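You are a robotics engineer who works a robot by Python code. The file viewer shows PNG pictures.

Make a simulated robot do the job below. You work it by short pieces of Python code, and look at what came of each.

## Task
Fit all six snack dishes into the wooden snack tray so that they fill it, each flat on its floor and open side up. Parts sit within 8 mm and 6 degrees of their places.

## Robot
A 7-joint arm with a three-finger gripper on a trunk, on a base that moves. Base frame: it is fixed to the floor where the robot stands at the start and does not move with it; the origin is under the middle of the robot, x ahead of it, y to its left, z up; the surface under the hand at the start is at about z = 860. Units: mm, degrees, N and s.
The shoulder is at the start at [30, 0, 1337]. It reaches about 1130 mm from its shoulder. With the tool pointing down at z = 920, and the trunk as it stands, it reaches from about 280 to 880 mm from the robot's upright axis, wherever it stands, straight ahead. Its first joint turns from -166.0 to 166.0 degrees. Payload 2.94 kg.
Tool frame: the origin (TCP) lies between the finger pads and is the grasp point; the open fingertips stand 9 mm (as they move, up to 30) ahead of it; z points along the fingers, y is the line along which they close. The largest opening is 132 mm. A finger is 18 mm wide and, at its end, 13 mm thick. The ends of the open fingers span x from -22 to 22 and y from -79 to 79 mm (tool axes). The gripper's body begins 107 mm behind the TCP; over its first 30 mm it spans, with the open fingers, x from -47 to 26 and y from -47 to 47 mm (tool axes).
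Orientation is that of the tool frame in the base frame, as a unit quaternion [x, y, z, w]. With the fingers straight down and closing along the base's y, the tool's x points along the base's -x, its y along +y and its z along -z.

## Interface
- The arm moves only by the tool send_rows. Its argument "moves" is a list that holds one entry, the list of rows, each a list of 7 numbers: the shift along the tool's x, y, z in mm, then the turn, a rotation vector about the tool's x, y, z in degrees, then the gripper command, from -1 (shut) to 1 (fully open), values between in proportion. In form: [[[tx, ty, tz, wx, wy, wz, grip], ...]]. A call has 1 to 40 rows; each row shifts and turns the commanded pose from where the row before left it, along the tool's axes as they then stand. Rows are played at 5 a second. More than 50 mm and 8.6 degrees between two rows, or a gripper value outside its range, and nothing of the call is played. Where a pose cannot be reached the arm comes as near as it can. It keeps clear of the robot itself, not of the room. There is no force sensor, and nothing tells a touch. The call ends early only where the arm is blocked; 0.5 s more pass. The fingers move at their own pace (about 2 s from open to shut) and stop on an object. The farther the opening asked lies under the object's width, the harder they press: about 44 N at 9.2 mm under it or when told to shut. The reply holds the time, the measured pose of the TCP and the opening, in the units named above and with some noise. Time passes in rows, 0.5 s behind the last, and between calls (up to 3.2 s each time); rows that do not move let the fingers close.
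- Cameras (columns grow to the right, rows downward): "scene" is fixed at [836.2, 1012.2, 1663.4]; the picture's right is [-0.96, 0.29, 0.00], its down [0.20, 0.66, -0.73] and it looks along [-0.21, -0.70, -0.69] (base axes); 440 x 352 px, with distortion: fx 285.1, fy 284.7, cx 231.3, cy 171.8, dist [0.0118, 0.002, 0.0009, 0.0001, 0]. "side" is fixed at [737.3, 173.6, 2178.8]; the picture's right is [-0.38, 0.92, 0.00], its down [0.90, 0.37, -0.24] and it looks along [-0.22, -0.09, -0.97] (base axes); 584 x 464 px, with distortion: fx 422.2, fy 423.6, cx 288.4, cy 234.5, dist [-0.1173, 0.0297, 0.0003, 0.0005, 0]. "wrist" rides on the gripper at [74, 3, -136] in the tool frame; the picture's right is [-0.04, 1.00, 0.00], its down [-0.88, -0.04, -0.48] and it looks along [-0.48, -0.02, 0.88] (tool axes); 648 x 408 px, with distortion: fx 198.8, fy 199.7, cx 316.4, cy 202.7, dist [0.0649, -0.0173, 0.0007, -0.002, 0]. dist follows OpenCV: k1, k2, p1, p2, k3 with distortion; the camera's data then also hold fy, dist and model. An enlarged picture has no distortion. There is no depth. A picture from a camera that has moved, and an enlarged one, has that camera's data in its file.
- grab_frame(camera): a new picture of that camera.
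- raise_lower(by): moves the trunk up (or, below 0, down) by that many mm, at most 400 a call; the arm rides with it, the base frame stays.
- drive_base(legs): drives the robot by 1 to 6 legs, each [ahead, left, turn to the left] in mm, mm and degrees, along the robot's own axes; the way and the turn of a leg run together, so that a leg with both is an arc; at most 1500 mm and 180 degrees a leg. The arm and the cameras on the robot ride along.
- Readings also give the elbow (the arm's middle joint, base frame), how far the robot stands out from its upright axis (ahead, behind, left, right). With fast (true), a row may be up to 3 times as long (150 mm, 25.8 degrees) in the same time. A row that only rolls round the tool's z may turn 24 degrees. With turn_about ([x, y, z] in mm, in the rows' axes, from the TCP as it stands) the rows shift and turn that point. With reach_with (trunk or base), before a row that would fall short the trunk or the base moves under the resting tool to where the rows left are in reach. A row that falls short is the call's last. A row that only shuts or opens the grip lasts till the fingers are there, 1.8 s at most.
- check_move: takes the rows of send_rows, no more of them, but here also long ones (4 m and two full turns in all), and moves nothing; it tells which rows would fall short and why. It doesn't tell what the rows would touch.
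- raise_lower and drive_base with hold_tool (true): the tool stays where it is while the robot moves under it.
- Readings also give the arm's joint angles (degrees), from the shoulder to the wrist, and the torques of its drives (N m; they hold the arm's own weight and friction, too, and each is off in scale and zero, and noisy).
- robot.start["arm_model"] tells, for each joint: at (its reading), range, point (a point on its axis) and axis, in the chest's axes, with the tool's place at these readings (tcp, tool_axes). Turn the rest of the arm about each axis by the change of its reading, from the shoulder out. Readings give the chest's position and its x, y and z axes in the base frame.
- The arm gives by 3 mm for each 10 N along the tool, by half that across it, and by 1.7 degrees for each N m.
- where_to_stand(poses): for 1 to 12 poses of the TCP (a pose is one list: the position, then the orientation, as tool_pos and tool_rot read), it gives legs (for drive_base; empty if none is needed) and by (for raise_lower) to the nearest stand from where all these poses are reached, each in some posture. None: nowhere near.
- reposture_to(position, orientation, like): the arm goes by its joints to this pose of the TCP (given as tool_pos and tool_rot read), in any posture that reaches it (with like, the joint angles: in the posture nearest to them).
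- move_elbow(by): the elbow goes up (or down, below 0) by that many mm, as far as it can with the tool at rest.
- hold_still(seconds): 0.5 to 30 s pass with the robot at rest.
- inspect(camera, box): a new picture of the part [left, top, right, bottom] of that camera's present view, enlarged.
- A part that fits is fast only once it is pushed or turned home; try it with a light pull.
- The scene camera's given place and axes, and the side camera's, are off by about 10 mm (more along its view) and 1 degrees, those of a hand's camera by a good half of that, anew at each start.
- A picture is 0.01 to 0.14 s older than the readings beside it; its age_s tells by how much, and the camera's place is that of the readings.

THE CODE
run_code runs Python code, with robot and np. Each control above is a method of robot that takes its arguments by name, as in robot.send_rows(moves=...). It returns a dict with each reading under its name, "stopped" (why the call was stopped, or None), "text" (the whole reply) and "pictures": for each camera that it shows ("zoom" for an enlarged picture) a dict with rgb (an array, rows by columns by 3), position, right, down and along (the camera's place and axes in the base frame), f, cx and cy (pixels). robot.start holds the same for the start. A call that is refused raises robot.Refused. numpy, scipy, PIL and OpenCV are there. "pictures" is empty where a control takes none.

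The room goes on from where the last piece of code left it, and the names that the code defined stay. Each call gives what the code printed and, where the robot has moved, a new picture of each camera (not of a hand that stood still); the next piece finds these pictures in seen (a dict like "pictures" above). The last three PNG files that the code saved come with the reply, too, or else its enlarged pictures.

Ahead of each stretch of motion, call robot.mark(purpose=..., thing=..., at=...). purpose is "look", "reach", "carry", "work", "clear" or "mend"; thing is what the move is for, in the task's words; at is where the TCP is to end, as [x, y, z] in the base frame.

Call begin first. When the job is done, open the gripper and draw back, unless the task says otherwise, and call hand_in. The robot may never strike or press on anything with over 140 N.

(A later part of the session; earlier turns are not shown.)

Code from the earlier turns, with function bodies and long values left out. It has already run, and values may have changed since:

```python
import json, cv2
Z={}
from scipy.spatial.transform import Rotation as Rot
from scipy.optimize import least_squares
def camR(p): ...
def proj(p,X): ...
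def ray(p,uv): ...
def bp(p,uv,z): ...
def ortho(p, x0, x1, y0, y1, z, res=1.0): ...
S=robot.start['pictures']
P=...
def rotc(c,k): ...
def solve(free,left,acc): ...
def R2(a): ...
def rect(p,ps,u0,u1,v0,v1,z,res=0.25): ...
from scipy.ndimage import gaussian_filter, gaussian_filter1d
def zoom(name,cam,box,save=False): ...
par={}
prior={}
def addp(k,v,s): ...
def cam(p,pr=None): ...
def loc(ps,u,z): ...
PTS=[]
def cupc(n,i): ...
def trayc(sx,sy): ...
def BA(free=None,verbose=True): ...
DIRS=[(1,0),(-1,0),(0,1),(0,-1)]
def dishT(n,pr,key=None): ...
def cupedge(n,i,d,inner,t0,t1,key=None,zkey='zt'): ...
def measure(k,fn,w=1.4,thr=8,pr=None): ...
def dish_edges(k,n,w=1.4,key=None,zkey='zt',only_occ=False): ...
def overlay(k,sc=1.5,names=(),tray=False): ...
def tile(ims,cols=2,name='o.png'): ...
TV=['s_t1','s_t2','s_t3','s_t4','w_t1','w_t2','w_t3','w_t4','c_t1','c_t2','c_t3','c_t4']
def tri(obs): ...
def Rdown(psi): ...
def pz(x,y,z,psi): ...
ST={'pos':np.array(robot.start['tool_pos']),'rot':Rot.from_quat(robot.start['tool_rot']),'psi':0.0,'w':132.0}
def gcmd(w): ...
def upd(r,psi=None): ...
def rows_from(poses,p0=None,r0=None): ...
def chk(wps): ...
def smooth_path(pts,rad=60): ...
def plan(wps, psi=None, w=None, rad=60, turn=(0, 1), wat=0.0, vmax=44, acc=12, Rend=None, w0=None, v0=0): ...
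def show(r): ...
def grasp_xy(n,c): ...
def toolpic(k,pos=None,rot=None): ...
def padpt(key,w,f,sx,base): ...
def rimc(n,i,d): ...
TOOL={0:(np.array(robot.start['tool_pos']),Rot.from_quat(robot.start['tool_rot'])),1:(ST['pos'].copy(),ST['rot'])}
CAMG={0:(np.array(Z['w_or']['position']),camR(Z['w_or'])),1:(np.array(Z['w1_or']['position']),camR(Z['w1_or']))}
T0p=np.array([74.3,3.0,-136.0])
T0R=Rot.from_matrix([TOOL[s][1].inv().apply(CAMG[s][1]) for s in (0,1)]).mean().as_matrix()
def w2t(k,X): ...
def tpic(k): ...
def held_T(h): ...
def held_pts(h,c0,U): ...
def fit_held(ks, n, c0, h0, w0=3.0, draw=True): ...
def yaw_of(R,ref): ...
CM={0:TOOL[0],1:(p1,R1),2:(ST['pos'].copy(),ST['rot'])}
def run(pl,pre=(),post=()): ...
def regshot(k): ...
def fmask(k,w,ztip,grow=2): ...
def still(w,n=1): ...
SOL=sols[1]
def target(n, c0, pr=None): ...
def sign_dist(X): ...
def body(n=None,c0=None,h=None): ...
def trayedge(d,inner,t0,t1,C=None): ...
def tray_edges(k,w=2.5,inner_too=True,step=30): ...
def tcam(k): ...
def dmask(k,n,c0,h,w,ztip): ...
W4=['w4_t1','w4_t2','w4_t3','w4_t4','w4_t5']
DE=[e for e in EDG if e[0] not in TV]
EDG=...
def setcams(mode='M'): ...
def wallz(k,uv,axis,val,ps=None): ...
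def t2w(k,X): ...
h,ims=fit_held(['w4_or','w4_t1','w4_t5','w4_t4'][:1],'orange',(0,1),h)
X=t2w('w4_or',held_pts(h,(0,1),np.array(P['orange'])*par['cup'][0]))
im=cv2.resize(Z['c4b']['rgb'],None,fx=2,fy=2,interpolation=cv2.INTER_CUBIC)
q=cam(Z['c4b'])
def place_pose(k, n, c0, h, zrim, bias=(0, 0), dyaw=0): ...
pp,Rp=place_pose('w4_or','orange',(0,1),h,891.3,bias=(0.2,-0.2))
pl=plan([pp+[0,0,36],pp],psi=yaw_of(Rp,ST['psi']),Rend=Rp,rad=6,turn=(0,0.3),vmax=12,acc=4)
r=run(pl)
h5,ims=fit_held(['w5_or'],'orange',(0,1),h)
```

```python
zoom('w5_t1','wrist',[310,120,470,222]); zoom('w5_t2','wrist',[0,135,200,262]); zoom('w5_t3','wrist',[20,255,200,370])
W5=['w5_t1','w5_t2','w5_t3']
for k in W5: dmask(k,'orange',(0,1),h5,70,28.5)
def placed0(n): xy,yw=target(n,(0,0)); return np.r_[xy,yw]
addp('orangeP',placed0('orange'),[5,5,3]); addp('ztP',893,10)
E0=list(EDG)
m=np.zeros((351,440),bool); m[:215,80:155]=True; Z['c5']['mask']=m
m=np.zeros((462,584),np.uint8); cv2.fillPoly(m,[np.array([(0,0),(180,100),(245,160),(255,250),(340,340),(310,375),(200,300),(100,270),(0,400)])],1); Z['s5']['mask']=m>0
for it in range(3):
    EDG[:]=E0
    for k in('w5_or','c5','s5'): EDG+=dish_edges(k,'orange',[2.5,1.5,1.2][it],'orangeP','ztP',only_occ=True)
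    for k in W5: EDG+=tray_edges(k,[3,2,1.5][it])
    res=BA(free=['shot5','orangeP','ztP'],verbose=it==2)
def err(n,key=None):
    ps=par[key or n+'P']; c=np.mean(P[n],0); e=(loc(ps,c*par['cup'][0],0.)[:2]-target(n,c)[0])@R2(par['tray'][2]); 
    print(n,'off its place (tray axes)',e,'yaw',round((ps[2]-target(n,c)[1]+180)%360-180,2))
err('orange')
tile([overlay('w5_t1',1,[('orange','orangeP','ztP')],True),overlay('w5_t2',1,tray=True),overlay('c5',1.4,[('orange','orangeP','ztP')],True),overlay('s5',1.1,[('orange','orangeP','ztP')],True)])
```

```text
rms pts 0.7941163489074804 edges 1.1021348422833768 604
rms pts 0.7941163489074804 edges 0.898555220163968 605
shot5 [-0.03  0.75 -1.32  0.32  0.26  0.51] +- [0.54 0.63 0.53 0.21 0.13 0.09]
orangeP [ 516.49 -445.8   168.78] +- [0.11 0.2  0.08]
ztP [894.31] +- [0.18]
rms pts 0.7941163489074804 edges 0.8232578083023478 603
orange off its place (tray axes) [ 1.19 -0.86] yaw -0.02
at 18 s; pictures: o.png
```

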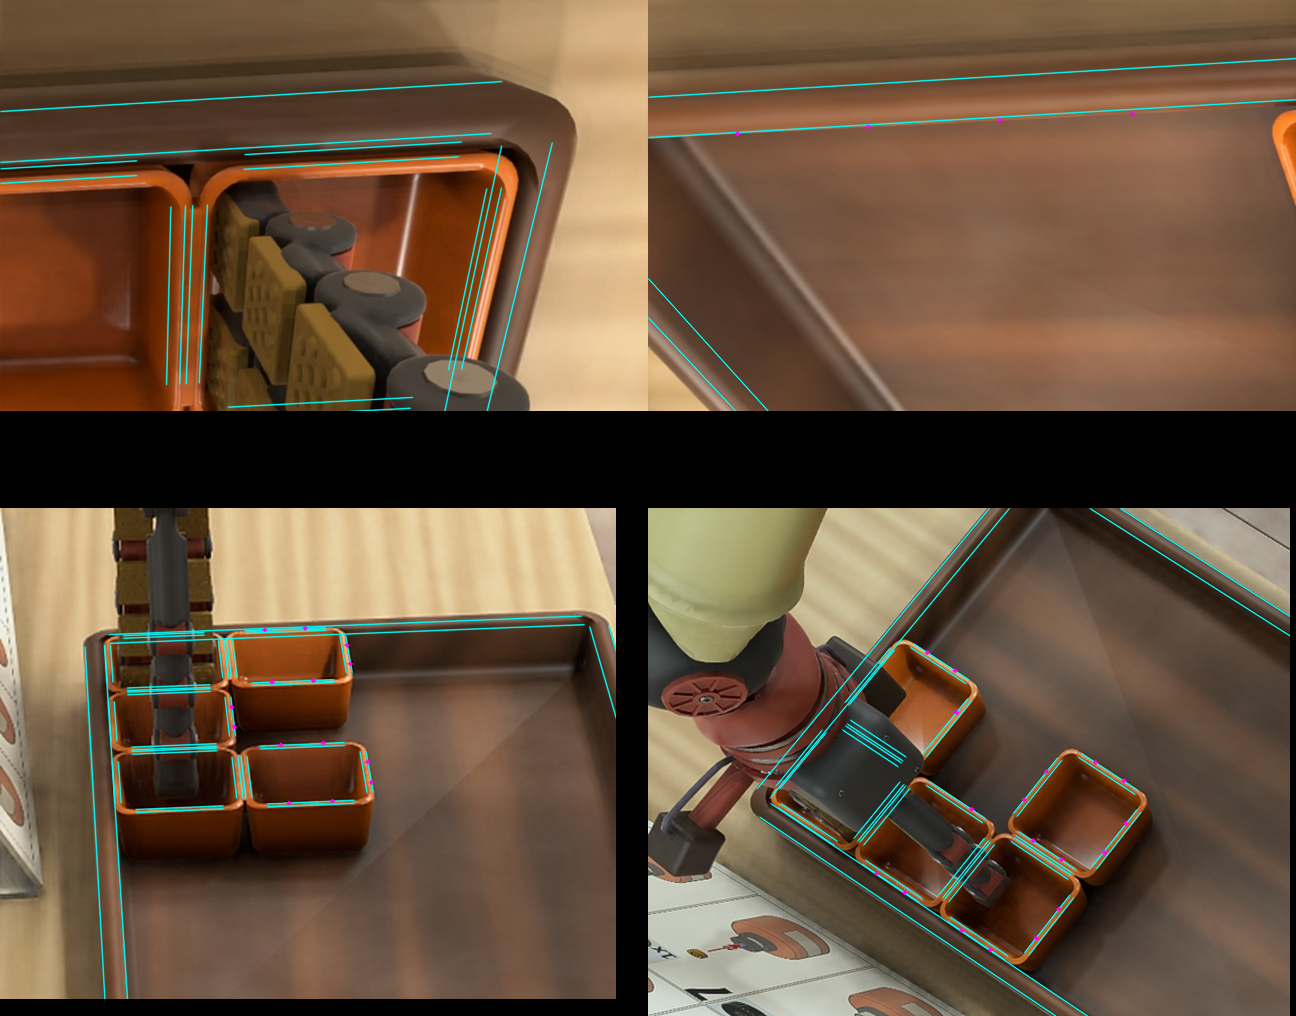

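```python
setcams(); par['shot5'][:]=0
for it in range(3):
    EDG[:]=E0
    for k in('w5_or','c5','s5'): EDG+=dish_edges(k,'orange',[2.5,1.5,1.2][it],'orangeP','ztP',only_occ=True)
    for k in W5: EDG+=tray_edges(k,[3,2,1.5][it])
    res=BA(free=['shot5','orangeP','ztP'],verbose=it==2)
res=BA(); err('orange')
tile([overlay('w5_t1',1,[('orange','orangeP','ztP')],True),overlay('w5_t2',1,tray=True),overlay('w5_t3',1,tray=True),overlay('w5_or',1,[('orange','orangeP','ztP')],True)])
```

```text
rms pts 0.7941163489074804 edges 0.8679924760465142 604
rms pts 0.7941163489074804 edges 0.7958585858646396 604
shot5 [-0.16  0.15 -0.86  0.06  0.17 -0.01] +- [0.48 0.4  0.44 0.13 0.11 0.07]
orangeP [ 516.42 -445.65  168.86] +- [0.1  0.19 0.07]
ztP [894.39] +- [0.18]
rms pts 0.7941163489074804 edges 0.79525860347747 605
side [-1.65  7.04 12.26  0.08  0.31  0.23] +- [1.95 2.3  3.08 0.08 0.07 0.12]
scene [ -5.09 -12.9   -6.46   0.29  -0.27  -0.3 ] +- [3.02 1.99 3.66 0.04 0.09 0.09]
wrist [-1.29 -2.02  3.23  0.23 -0.17  0.26] +- [0.42 0.62 1.39 0.12 0.13 0.11]
zt [885.74] +- [1.58]
z0 [860.] +- [4.]
cup [59.99 29.29 26.5 ] +- [0.15 0.08 0.07]
tray [ 432.96 -397.77  -11.21] +- [0.67 0.71 0.12]
trayd [130.16 190.42   9.65 893.98] +- [0.52 0.6  0.64 1.68]
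orange [ 748.42 -351.81   -9.35] +- [0.67 0.58 0.13]
green [440.66 -19.25 -30.13] +- [0.99 1.14 0.17]
blue [492.7  141.28  -9.42] +- [1.24 1.41 0.15]
white [652.29 -64.83 -11.08] +- [0.9  0.9  0.15]
red [738.98 118.55 -13.73] +- [1.3  1.28 0.15]
yellow [668.95 667.1   -7.84] +- [2.32 2.58 0.15]
pad [ 8.81 24.15 12.88  0.5 ] +- [0.16 0.61 0.18 0.4 ]
tip90 [25.19  1.52] +- [1.14 0.34]
tip132 [8.84 1.29] +- [0.98 0.48]
shot0 [-0.05 -0.58  0.92  0.02 -0.1   0.03] +- [0.94 1.   1.12 0.12 0.12 0.09]
shot1 [-0.6  -0.4  -0.34 -0.08 -0.02 -0.05] +- [0.69 0.72 0.63 0.14 0.12 0.1 ]
shot2 [ 0.24  0.2  -0.15 -0.01  0.01 -0.02] +- [0.55 0.53 0.62 0.11 0.11 0.1 ]
shot3 [ 0. -0. -0.  0. -0.  0.] +- [1.2 1.2 1.2 0.2 0.2 0.2]
shot4 [0.1  0.16 0.56 0.05 0.01 0.03] +- [1.07 0.85 0.78 0.13 0.13 0.11]
rho [3.74] +- [1.35]
shot5 [ 0.08  0.13 -0.62  0.05  0.12 -0.02] +- [0.82 0.81 0.75 0.14 0.14 0.11]
orangeP [ 516.29 -445.72  168.85] +- [0.6  0.62 0.14]
ztP [894.12] +- [1.6]
rms pts 0.7932794807416907 edges 0.7946666425985436 605
orange off its place (tray axes) [ 1.13 -0.87] yaw 0.06
at 18 s; pictures: o.png
```

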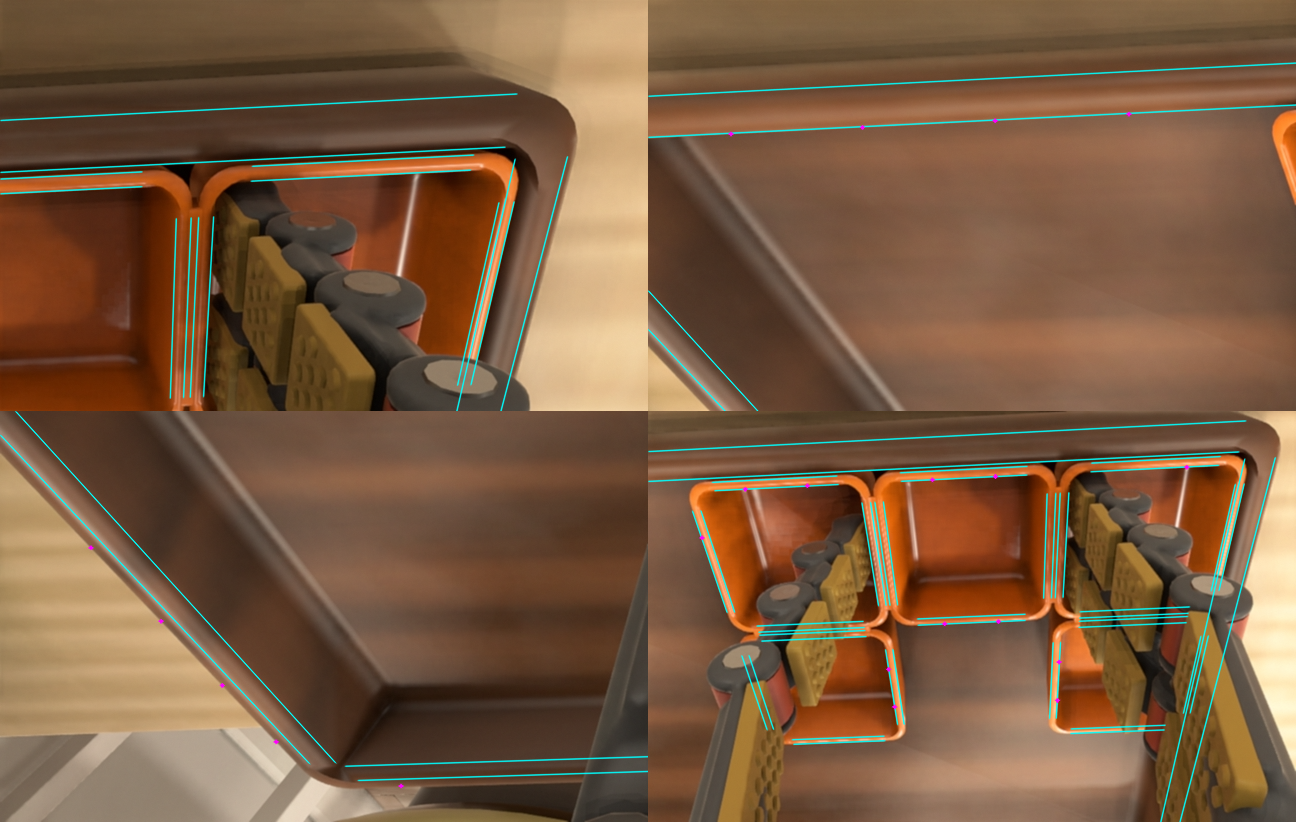

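```python
SOL['red']=(3,SOL['red'][1])
def tipz(w): return 30-57+np.sqrt(57**2-(w/2-22)**2)
robot.mark(purpose='clear',thing='orange snack dish',at=[float(v) for v in ST['pos']+[0,0,45]])
g=grasp_xy('red',(0.5,1)); psi=par['red'][2]-90
pl=plan([ST['pos']+[0,0,62],(560,-300,985),(g[0],g[1],985),(g[0],g[1],950)],psi=psi,w=34,w0=84,wat=50,rad=[30,150,35],turn=(0.1,0.85))
print(len(pl[0]),np.round([sign_dist(R.apply(body())+p) for p,R,w in pl[0]])); print(np.array([np.r_[p,w] for p,R,w in pl[0][:7]]))
```

```text
22 [ 55.  63.  77.  80.  77.  69.  61.  79. 112. 144. 183. 227. 272. 310. 352. 396. 441. 486. 525. 550. 556. 556.]
[[ 505.44 -504.76  908.86   84.  ]
 [ 505.44 -504.76  926.81   84.  ]
 [ 506.87 -499.38  955.64   34.  ]
 [ 516.51 -463.21  968.95   34.  ]
 [ 527.77 -420.94  973.11   34.  ]
 [ 539.39 -378.75  977.08   34.  ]
 [ 552.75 -337.01  980.12   34.  ]]
at 18 s; pictures: none, as the robot has not moved
```

```python
r=run(plan([ST['pos']+[0,0,45]],w=84,w0=84,vmax=30,acc=14),pre=still(84,2))
zoom('w6_or','wrist',[200,125,440,275]); zoom('w6_t2','wrist',[5,115,185,230]); zoom('w6_t3','wrist',[70,235,220,330]); zoom('w6_t4','wrist',[270,240,410,328]); regshot('w6_or')
for k in('w6_or','w6_t2','w6_t3','w6_t4'): fmask(k,84,tipz(84))
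robot.mark(purpose='reach',thing='red snack dish',at=[float(g[0]),float(g[1]),898.])
pl=plan([(555,-320,985),(g[0],g[1],985),(g[0],g[1],950)],psi=psi,w=34,wat=15,rad=[150,35],turn=(0.05,0.85))
print(len(pl[0]),min([sign_dist(R.apply(body())+p) for p,R,w in pl[0]]))
r=run(pl)
zoom('w7_re','wrist',[215,110,425,275]); regshot('w7_re'); fmask('w7_re',34,tipz(34)); setcams()
zoom('s7_t','side',[85,110,240,250]); zoom('s7_or','side',[88,135,178,210]); zoom('c7_or','scene',[200,72,250,112])
tile([overlay('w7_re',1,['red']),overlay('s7_or',1,[('orange','orangeP','ztP')],True),overlay('c7_or',1.3,[('orange','orangeP','ztP')],True),overlay('w6_or',1,[('orange','orangeP','ztP')],True)])
```

```text
t 20.4 stopped None cmd [ 505.44 -504.76  947.87] psi -191.47 read-cmd [-2.04  1.16  1.73] [-0.14 -0.22  0.11] width 83.6 
  q [46.8, 45.5, 29.3, 65.2, 0.1, 39.4, 144.4] tq [0.87, -41.22, -33.64, -8.86, 0.0, -0.14, 0.11] chest [5.8, -4.6, 1336.0]
given cam - cmd cam [-3.06  2.18  3.73] [-0.19 -0.19  0.31]
21 57.48807442199683
t 25.6 stopped None cmd [782.36 169.7  950.  ] psi -103.73 read-cmd [-2.66  0.8   1.6 ] [ 0.05 -0.25 -0.07] width 33.5 
  q [-12.7, 57.7, 21.3, 50.8, 0.1, 49.7, 116.5] tq [0.6, -44.52, -35.58, -10.35, 0.14, -0.12, 0.23] chest [9.5, 3.3, 1335.9]
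given cam - cmd cam [-2.32 -0.67  2.4 ] [ 0.07 -0.02 -0.14]
at 26 s; pictures: scene, wrist, side, o.png
```

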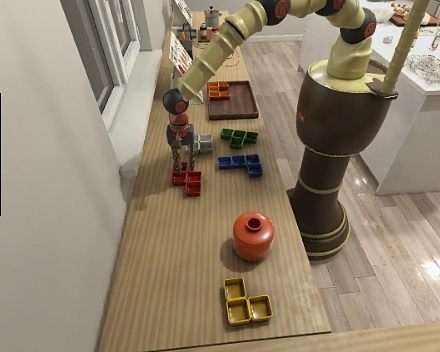

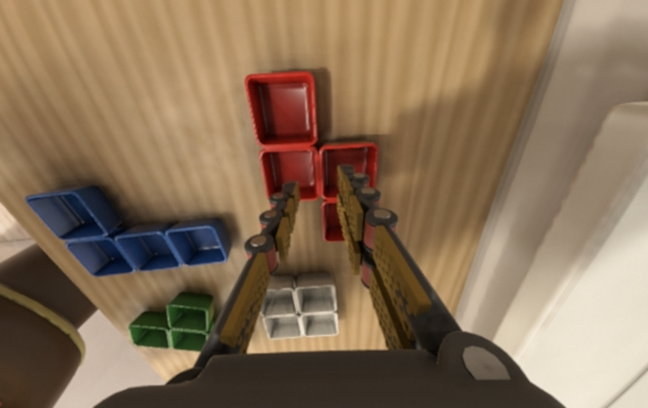

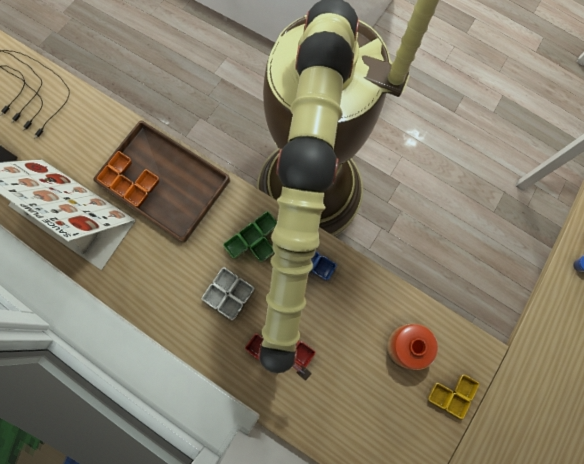

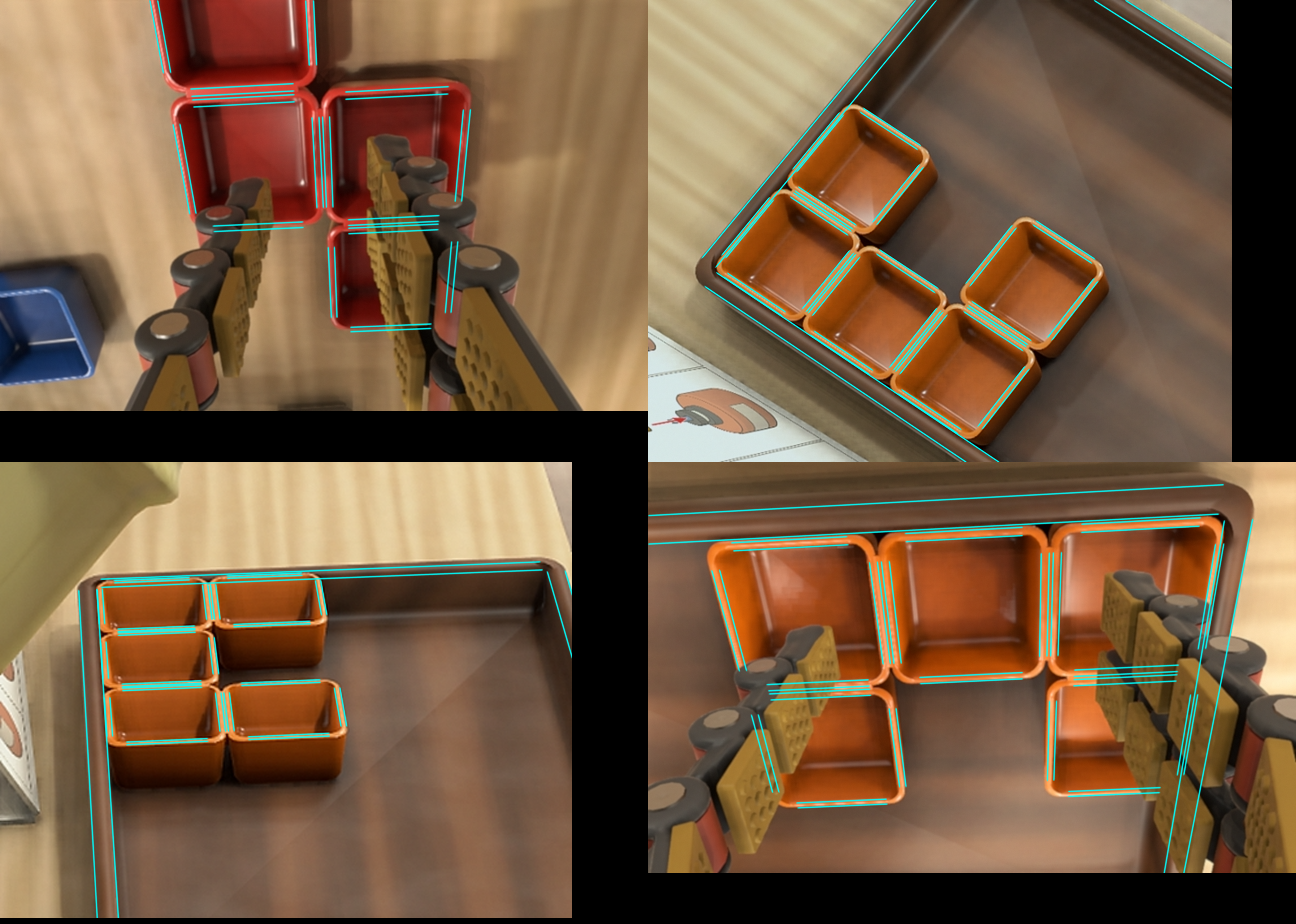

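```python
import time
zoom('w7_r2','wrist',[215,60,400,210]); zoom('w7_bl','wrist',[20,170,240,290]); zoom('w7_wh','wrist',[245,265,360,345])
for k in('w7_r2','w7_bl','w7_wh'): fmask(k,34,tipz(34))
setcams(); t0=time.time()
E0=[e for e in EDG if e[0] not in('w5_or','c5','s5')+tuple(W5)]
for it in range(2):
    w=[2,1.2][it]; EDG[:]=E0
    for k in('w6_or','s7_or','c7_or'): EDG+=dish_edges(k,'orange',w,'orangeP','ztP',only_occ=k[0]!='s')
    for k in('w6_or','w6_t2','w6_t3','w6_t4','s7_or'): EDG+=tray_edges(k,w)
    EDG+=dish_edges('w7_re','red',w,only_occ=True)+dish_edges('w7_r2','red',w,only_occ=True)+dish_edges('w7_bl','blue',w,only_occ=True)+dish_edges('w7_wh','white',w,only_occ=True)
    res=BA(free=['shot6','shot7','orangeP','ztP'] if it==0 else None,verbose=it==1)
print(time.time()-t0); err('orange')
def see_in_tool(k,n,c0):
    ps=par[n]; p=par['cup'][0]; X=w2t(k,loc(ps,np.array([c0,np.add(c0,(1,0))])*p,par['zt'][0])); d=X[1]-X[0]
    return np.r_[X[0],0,0,np.degrees(np.arctan2(d[1],-d[0]))]
def w2t(k,X):
    q=cam(Z[k]); qt=tcam(k)
    return ((np.asarray(X)-q['position'])@camR(q).T)@camR(qt)+qt['position']
h0=see_in_tool('w7_re','red',(0.5,1)); print(h0)
h,ims=fit_held(['w7_re','w7_r2'],'red',(0.5,1),h0,1.5); tile(ims+[overlay('w7_bl',1,['blue']),overlay('w7_wh',1,['white'])])
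```

```text
rms pts 0.7932794807416907 edges 0.8356719295376239 743
side [-1.26  7.79 11.94  0.08  0.31  0.24] +- [1.6  1.97 2.46 0.08 0.06 0.09]
scene [ -5.83 -12.07  -7.21   0.29  -0.25  -0.3 ] +- [2.24 1.51 2.68 0.03 0.07 0.07]
wrist [-0.97 -1.86  3.75  0.27 -0.26  0.24] +- [0.36 0.6  1.33 0.1  0.11 0.1 ]
zt [885.3] +- [1.44]
z0 [860.] +- [4.]
cup [60.01 29.29 26.52] +- [0.11 0.06 0.05]
tray [ 433.05 -397.35  -11.24] +- [0.62 0.67 0.1 ]
trayd [129.95 190.36   9.42 893.59] +- [0.41 0.46 0.6  1.54]
orange [ 748.84 -351.55   -9.36] +- [0.52 0.56 0.1 ]
green [441.01 -18.75 -30.15] +- [0.76 0.79 0.15]
blue [493.07 141.86  -9.43] +- [0.91 0.93 0.11]
white [652.75 -64.44 -11.09] +- [0.62 0.64 0.12]
red [739.45 119.09 -13.83] +- [0.85 0.87 0.12]
yellow [669.56 667.83  -7.85] +- [1.62 1.73 0.13]
pad [ 8.78 24.11 12.83  0.33] +- [0.15 0.6  0.18 0.37]
tip90 [25.04  1.52] +- [1.14 0.34]
tip132 [8.83 1.26] +- [0.98 0.47]
shot0 [ 0.13 -0.81  0.7  -0.03 -0.02  0.07] +- [0.9  0.95 0.88 0.11 0.11 0.09]
shot1 [-0.45 -0.32 -0.38 -0.09  0.04 -0.02] +- [0.65 0.7  0.59 0.14 0.11 0.09]
shot2 [ 0.47  0.24 -0.15 -0.02  0.04 -0.02] +- [0.55 0.52 0.58 0.11 0.11 0.1 ]
shot3 [-0.  0. -0. -0. -0.  0.] +- [1.2 1.2 1.2 0.2 0.2 0.2]
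shot4 [0.08 0.03 0.31 0.03 0.01 0.05] +- [1.07 0.82 0.74 0.13 0.12 0.1 ]
rho [3.22] +- [1.25]
shot5 [-0. -0.  0. -0. -0. -0.] +- [1.2 1.2 1.2 0.2 0.2 0.2]
orangeP [ 516.76 -445.5   168.77] +- [0.57 0.62 0.1 ]
ztP [893.71] +- [1.46]
shot6 [ 0.56 -0.05 -0.04  0.08 -0.02 -0.12] +- [0.81 0.79 0.65 0.12 0.11 0.09]
shot7 [ 0.    0.7   0.09  0.06  0.02 -0.01] +- [0.9  0.99 0.71 0.11 0.1  0.09]
rms pts 0.8029726782685827 edges 0.7995475201564852 745
57.9850709438324
orange off its place (tray axes) [ 1.47 -0.9 ] yaw 0.0
[ 1.29  1.97 66.18  0.    0.   89.96]
held red [ 0.68  1.63 68.12 -1.21 -1.04 90.17] +- [0.08 0.11 0.42 0.36 0.52 0.09] n 32 med 0.08282414232338285
at 26 s; pictures: o.png
```

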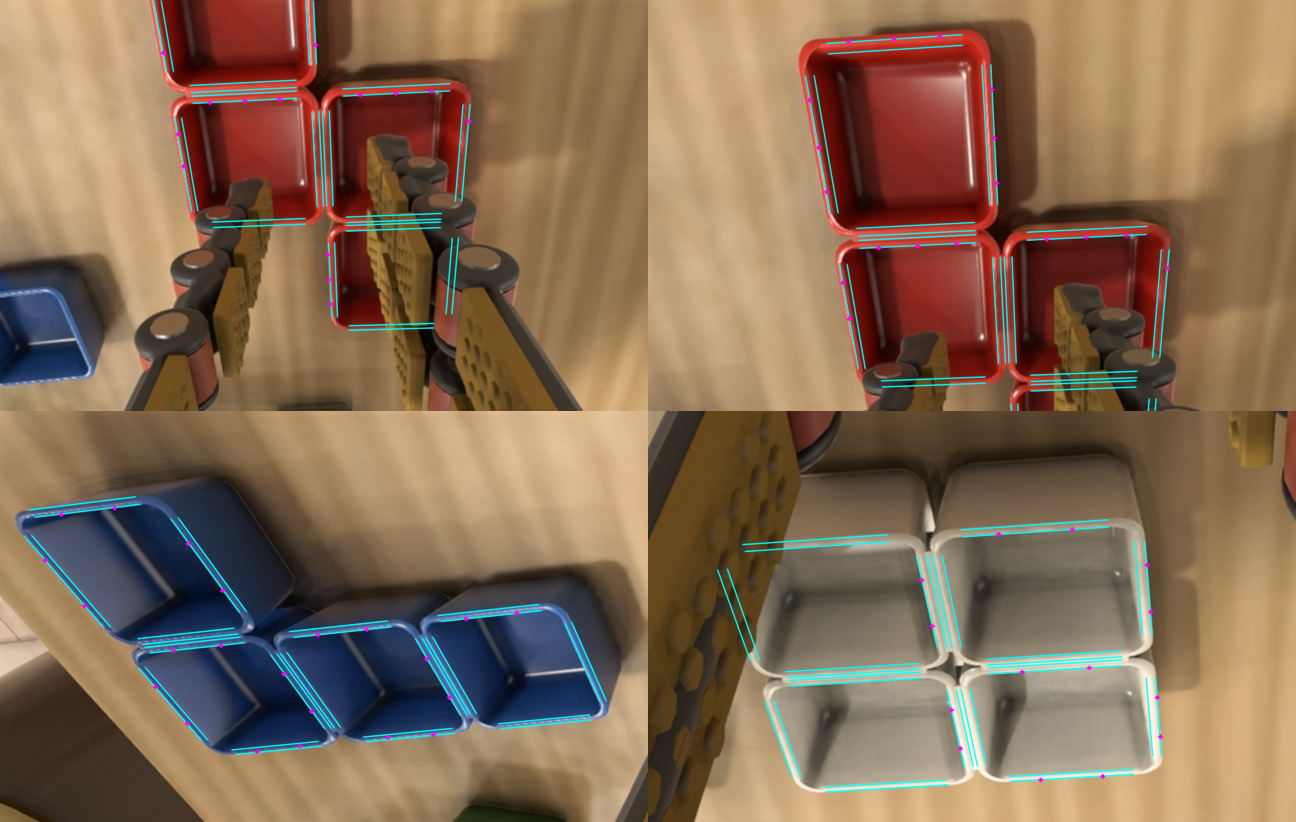

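```python
def descend(n,h0,dyaw,zrim):
    tgt=ST['pos']+ST['rot'].apply([h0[0],h0[1],h0[2]-zrim])
    robot.mark(purpose='reach',thing=n+' snack dish',at=[float(v) for v in tgt])
    return run(plan([tgt+[0,0,28],tgt],psi=ST['psi']+dyaw,rad=12,turn=(0,0.5),vmax=22,acc=7))
r=descend('red',[1.1,1.9,66.3],0.0,12.2)
zoom('w8_re','wrist',[185,55,445,295]); zoom('w8_a','wrist',[215,130,420,260]); regshot('w8_re'); fmask('w8_re',34,tipz(34)); fmask('w8_a',34,tipz(34)); setcams()
h,ims=fit_held(['w8_re','w8_a'],'red',(0.5,1),[0,0,12.2,0,0,90],2); 
zoom('c8','scene',[160,150,215,200])
tile(ims+[Z['w8_a']['rgb'],Z['c8']['rgb']])
```

```text
t 27.1 stopped None cmd [784.47 170.32 895.9 ] psi -103.73 read-cmd [-1.57  1.28  1.2 ] [-0.02 -0.16 -0.07] width 33.5 
  q [-12.8, 64.0, 20.7, 46.7, 0.1, 48.1, 116.6] tq [0.62, -46.7, -35.94, -10.05, 0.1, -0.12, 0.06] chest [9.8, 3.5, 1335.9]
given cam - cmd cam [1.38 2.42 1.6 ] [-0.02  0.09 -0.07]
held red [-0.8   0.15 11.76  0.78  0.34 89.85] +- [0.1  0.15 0.28 0.71 0.25 0.15] n 21 med 0.07561145243624881
at 27 s; pictures: scene, wrist, side, o.png
```

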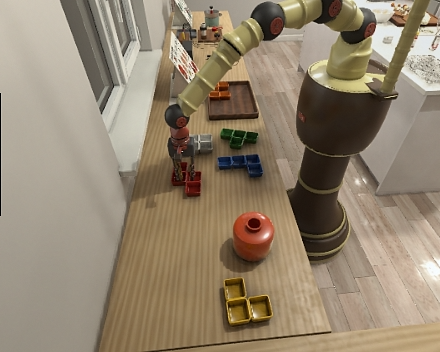

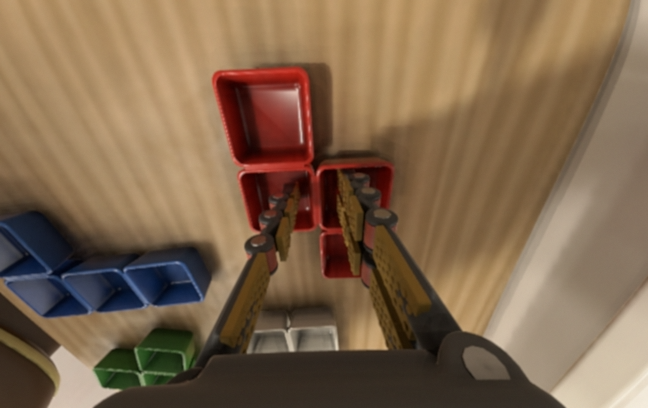

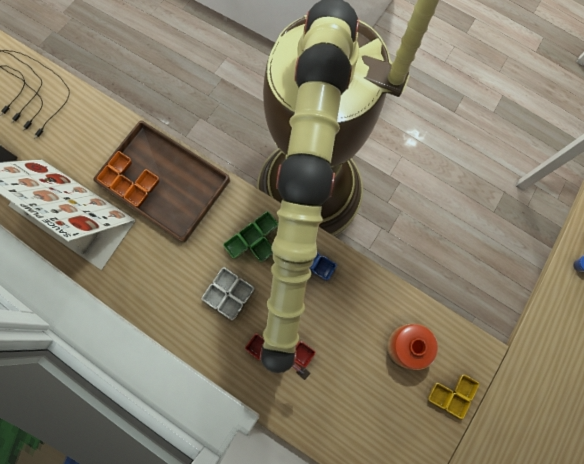

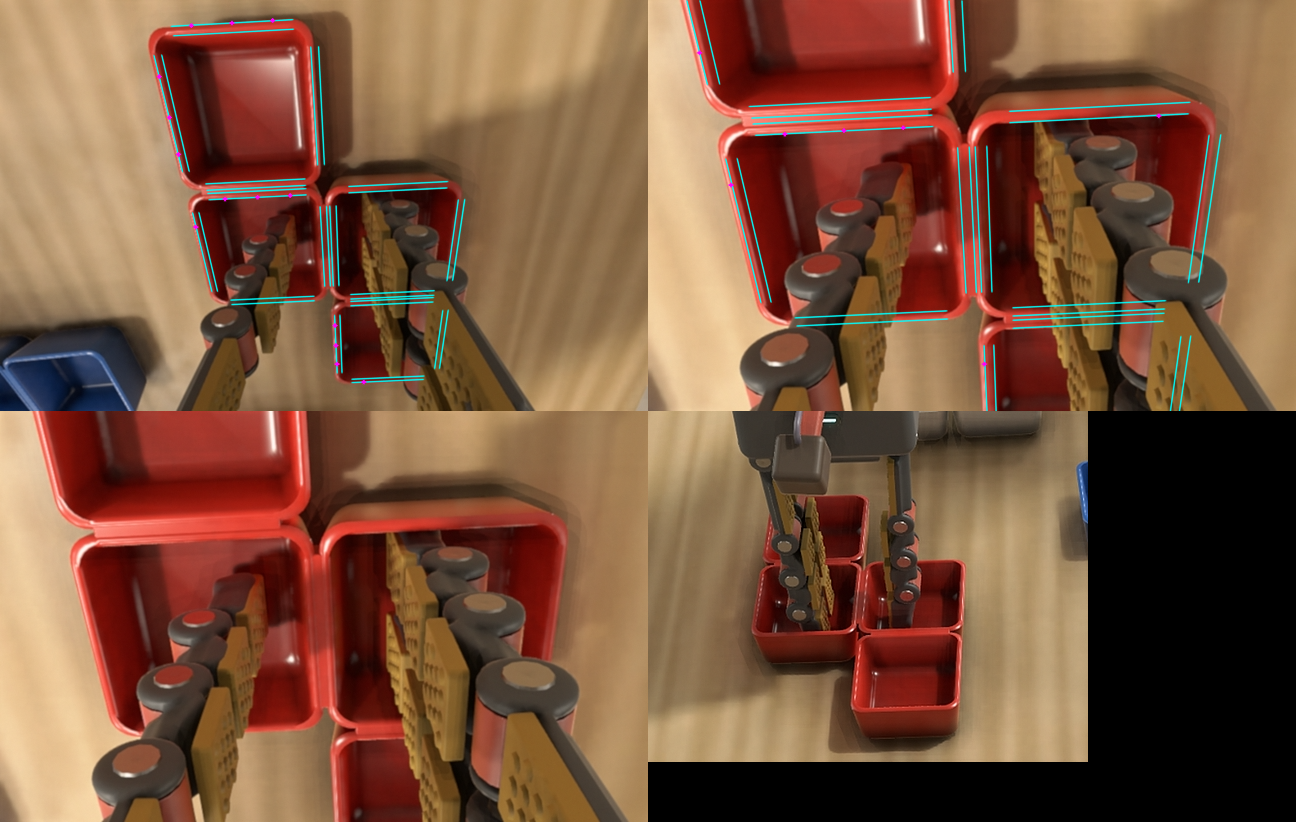

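```python
def cupzooms(tag,n,c0,h,w):
    pf=dict(S['wrist']); pf['position']=T0p; pf['right'],pf['down'],pf['along']=T0R; pf['shot']=-1; pf['cam']='wrist'; q=cam(pf); ks=[]
    for i,c in enumerate(P[n]):
        uv=proj(q,held_pts(h,c0,[[c[0]*60+a*37,c[1]*60+b*37] for a in(-1,1) for b in(-1,1)])); lo=np.maximum(uv.min(0),0); hi=np.minimum(uv.max(0),[647,407])
        if (hi-lo).min()<15: continue
        k='%s_c%d'%(tag,i); zoom(k,'wrist',[lo[0],lo[1],hi[0],hi[1]]); fmask(k,w,tipz(w),1); ks.append(k)
    return ks
def fit_held(ks,n,c0,h0,w0=3.0,tilt_sd=1.0,verbose=False):
    h=np.array(h0,float); tk=[tpic(k) for k in ks]
    for it,w in enumerate([w0,w0,w0*0.6,1.2,1.0]):
        E=[]
        for k in tk:
            q=cam(Z[k]); Rd=held_T(h); own=int(k[-1]) if k[-3:-1]=='_c' else None
            for i,c in enumerate(P[n]):
                if own is not None and i!=own: continue
                for d in DIRS:
                    nb=(c[0]+d[0],c[1]+d[1]) in P[n]; t=np.array([-d[1],d[0]])
                    for inner in(0,1):
                        if nb and not inner: continue
                        for t0,t1 in((-22,-11),(-11,0),(0,11),(11,22)):
                            m=np.array(c)*par['cup'][0]+np.array(d)*par['cup'][2 if inner else 1]; U=np.array([m+t*t0,m+t*t1])
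                            A=held_pts(h,c0,U); v=Rd.inv().apply(q['position']-A.mean(0)); sl=(v[:2]@d)/v[2]
                            occ=(sl>0.12) if inner else (sl<0.08)
                            if not occ and (it<3 or not inner): continue
                            uv=measure(k,lambda pr:A,w,thr=5 if occ else 3)
                            if uv is not None: E.append((k,U,uv,q['position'],ray(q,uv)[0],0.2 if occ else 0.5,(i,d,inner)))
        def f(x):
            o=[]
            for k,U,uv,C,d,sg,_ in E:
                A=held_pts(x,c0,U)-C; nn=np.cross(A[0],A[1]); o.append(nn@d/np.linalg.norm(nn)*np.linalg.norm(A.mean(0))/sg)
            return np.r_[o,(x-np.array(h0))/[5,5,5,tilt_sd,tilt_sd,3]]
        res=least_squares(f,h,loss='cauchy' if it>1 else 'soft_l1',f_scale=1.5 if it>1 else 3); h=res.x
    sd=np.sqrt(np.diag(np.linalg.inv(res.jac.T@res.jac)))
    print('held',n,h,'+-',sd,'n',len(E),'med %.2f'%np.median(np.abs(res.fun[:-6])*[e[5] for e in E]))
    if verbose:
        D={}
        for e,v in zip(E,res.fun): D.setdefault(e[6]+(e[5],),[]).append(v*e[5])
        for kk,v in D.items(): print(kk,np.array(v))
    ims=[]
    for k in tk:
        q=cam(Z[k]); im=Z[k]['rgb'].copy()
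        for i,c in enumerate(P[n]):
            for d in DIRS:
                t=np.array([-d[1],d[0]])
                for inner in(0,1):
                    m=np.array(c)*par['cup'][0]+np.array(d)*par['cup'][2 if inner else 1]; uv=proj(q,held_pts(h,c0,[m-21*t,m+21*t]))
                    cv2.line(im,tuple((uv[0]*16).astype(int)),tuple((uv[1]*16).astype(int)),(0,255,255),1,cv2.LINE_AA,4)
        for e in E:
            if e[0]==k: cv2.circle(im,tuple((e[2]*16).astype(int)),34,(255,0,255) if e[5]<0.3 else (255,255,0),-1,cv2.LINE_AA,4)
        ims.append(im)
    return h,ims
h0=[0,0,12.2,0,0,90]; ks=cupzooms('w8','red',(0.5,1),h0,34)
h,ims=fit_held(ks,'red',(0.5,1),h0,2.5,verbose=True); tile(ims)
```

```text
held red [-0.49 -0.78 11.35  0.04  0.12 90.47] +- [0.09 0.08 0.3  0.51 0.27 0.08] n 58 med 0.26
(0, (1, 0), 1, 0.5) [-0.28 -0.22 -0.15 -0.12]
(0, (-1, 0), 0, 0.2) [0.   0.08]
(0, (-1, 0), 1, 0.5) [0.67 0.6 ]
(0, (0, 1), 1, 0.2) [-0.09 -0.01  0.04  0.07]
(0, (0, -1), 0, 0.2) [-0.02]
(0, (0, -1), 1, 0.5) [0.95]
(1, (1, 0), 0, 0.2) [-0.22 -0.15 -0.08 -0.  ]
(1, (1, 0), 1, 0.5) [0.31 0.4  0.49 0.55]
(1, (-1, 0), 0, 0.2) [-0.09 -0.66 -0.57 -0.48]
(1, (-1, 0), 1, 0.5) [0.16 0.23 0.32 0.43]
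(1, (0, 1), 0, 0.2) [-0.07  0.01  0.05  0.09]
(1, (0, 1), 1, 0.5) [0.24 0.34 0.44 0.5 ]
(1, (0, -1), 1, 0.5) [0.96 0.17 0.28 0.28]
(2, (-1, 0), 0, 0.2) [-0.28 -0.21 -0.13 -0.07]
(2, (-1, 0), 1, 0.5) [ 0.55  0.6  -0.66  0.57]
(2, (0, -1), 0, 0.2) [-0.07]
(2, (0, -1), 1, 0.5) [0.11]
(3, (1, 0), 0, 0.2) [-0.56]
(3, (-1, 0), 1, 0.5) [ 0.94  1.02 -0.53  0.11]
(3, (0, 1), 1, 0.2) [-0.54]
at 27 s; pictures: o.png
```

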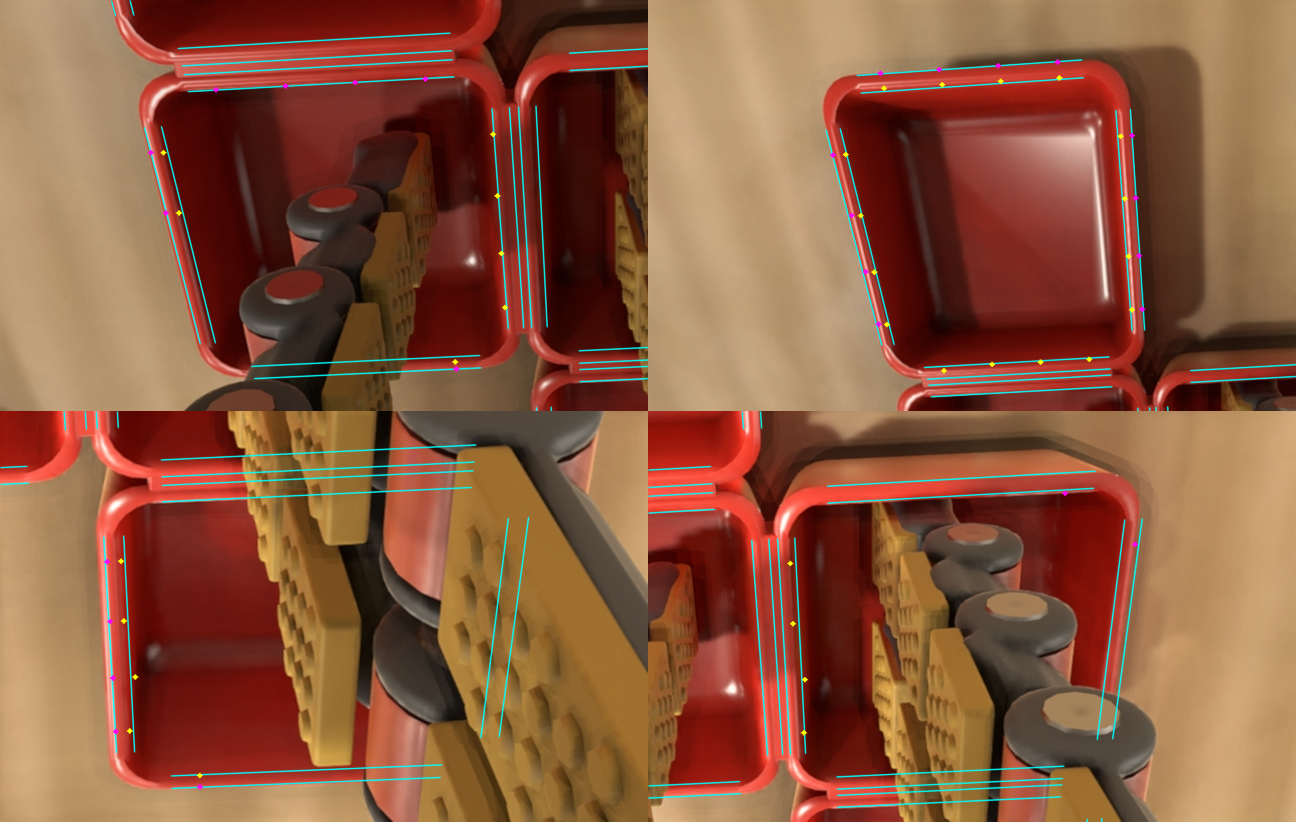

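```python
LAM=[1.0]
def measure(k,fn,w=1.4,thr=8,pr=None):
    p=Z[k]; q=cam(p,pr); A=fn(pr or par); uv=proj(q,A)
    H,W=p['rgb'].shape[:2]
    dep=((A-q['position'])@camR(q)[2])
    if dep.min()<30: return None
    s=q['f']/dep.mean()
    t=uv[1]-uv[0]; L=np.linalg.norm(t)
    if L<6: return None
    t/=L; nn=np.array([-t[1],t[0]])
    wp=max(w*s,2.0); off=np.arange(-wp-3,wp+3.01,0.25)
    G=uv[0]+np.linspace(0,L,24)[:,None,None]*t+off[None,:,None]*nn
    if G[...,0].min()<1 or G[...,1].min()<1 or G[...,0].max()>W-2 or G[...,1].max()>H-2: return None
    if p.get('mask') is not None and p['mask'][G[...,1].astype(int),G[...,0].astype(int)].any(): return None
    G=G.astype(np.float32)
    I=cv2.remap(p['rgb'].astype(np.float32),G[...,0],G[...,1],cv2.INTER_LINEAR)
    pf=np.median(I,axis=0); pf=pf-(1-LAM[0])*pf.mean(1,keepdims=True)
    g=np.linalg.norm(gaussian_filter1d(pf,3,axis=0,order=1),axis=1)*4
    ok=np.abs(off)<=wp
    pk=[j for j in range(1,len(g)-1) if ok[j] and g[j]>=g[j-1] and g[j]>g[j+1]]
    if not pk: return None
    j=max(pk,key=lambda j:g[j]*np.exp(-0.3*(off[j]/wp)**2))
    if g[j]<thr*0.4: return None
    o=off[j]+0.25*0.5*(g[j-1]-g[j+1])/(g[j-1]-2*g[j]+g[j+1])
    return uv.mean(0)+o*nn
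_fit=fit_held
def fit_held(ks,n,*a,**kw):
    LAM[0]=1.0 if n=='white' else 0.1
    try: return _fit(ks,n,*a,**kw)
    finally: LAM[0]=1.0
_de=dish_edges
def dish_edges(k,n,*a,**kw):
    LAM[0]=1.0 if n=='white' else 0.1
    try: return _de(k,n,*a,**kw)
    finally: LAM[0]=1.0
h,ims=fit_held(ks,'red',(0.5,1),h0,2.0,verbose=True); tile(ims)
```

```text
held red [-0.4  -0.79 11.51  0.99 -0.32 90.51] +- [0.09 0.08 0.19 0.36 0.2  0.07] n 56 med 0.23
(0, (1, 0), 1, 0.5) [-0.28 -0.3  -0.18 -0.67]
(0, (-1, 0), 0, 0.2) [0.11 0.14]
(0, (-1, 0), 1, 0.5) [0.83 0.86]
(0, (0, 1), 1, 0.2) [-0.09 -0.02  0.11  0.23]
(0, (0, -1), 0, 0.2) [-0.14]
(1, (1, 0), 0, 0.2) [-0.17 -0.07 -0.03  0.06]
(1, (1, 0), 1, 0.5) [0.3  0.4  0.48 0.55]
(1, (-1, 0), 0, 0.2) [-0.22 -0.15 -0.09 -0.01]
(1, (-1, 0), 1, 0.5) [0.46 0.43 0.52 0.56]
(1, (0, 1), 0, 0.2) [-0.09 -0.01  0.    0.02]
(1, (0, 1), 1, 0.5) [-0.17 -0.15  0.39  0.47]
(1, (0, -1), 1, 0.5) [-0.02  0.21  0.41  0.52]
(2, (-1, 0), 0, 0.2) [-0.23 -0.16 -0.08  0.01]
(2, (-1, 0), 1, 0.5) [-0.98 -0.88 -0.56  0.52]
(2, (0, -1), 0, 0.2) [-0.06]
(2, (0, -1), 1, 0.5) [0.5]
(3, (1, 0), 0, 0.2) [-0.06]
(3, (-1, 0), 1, 0.5) [ 0.65  0.74 -0.25]
(3, (0, 1), 1, 0.2) [-0.93]
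at 27 s; pictures: o.png
```

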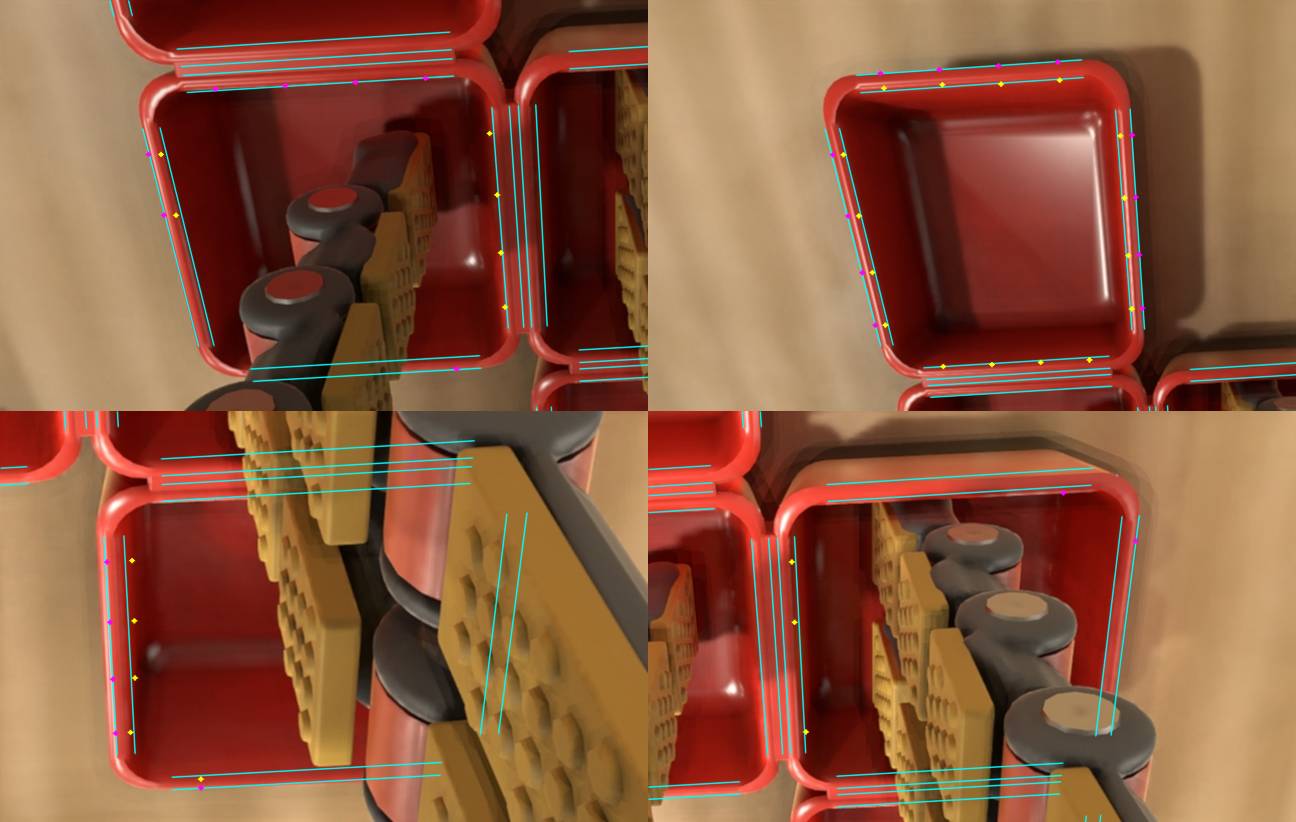

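```python
xy,yw=target('red',(0.5,1)); print(xy,yw)
robot.mark(purpose='carry',thing='red snack dish',at=[float(xy[0]),float(xy[1]),905.])
r=run(plan([ST['pos']+[0,0,45]],w=0,w0=0,vmax=20,acc=8),pre=still(0,3))
ks=cupzooms('w9','red',(0.5,1),h,r['width']); regshot(ks[0])
h,ims=fit_held(ks,'red',(0.5,1),[h[0],0,h[2],0,0,90.1],2.5,tilt_sd=2); tile(ims)
zoom('c9','scene',[160,140,215,190],True)
```

```text
[ 380.23 -509.23] 258.762462678849
t 30.2 stopped None cmd [784.47 170.32 940.9 ] psi -103.73 read-cmd [-1.77  0.98  1.1 ] [-0.09 -0.07 -0.16] width 10.7 
  q [-12.8, 59.1, 21.0, 49.7, 0.0, 49.8, 116.6] tq [1.53, -46.56, -37.36, -10.4, -0.1, 0.04, 0.25] chest [9.9, 3.5, 1335.9]
given cam - cmd cam [-0.72  1.02  1.5 ] [-0.05  0.14 -0.06]
held red [-0.09 -0.94 10.88 -2.09 -0.58 90.56] +- [0.1  0.09 0.33 0.33 0.48 0.08] n 53 med 0.23
at 30 s; pictures: scene, wrist, side, o.png, c9.png
```

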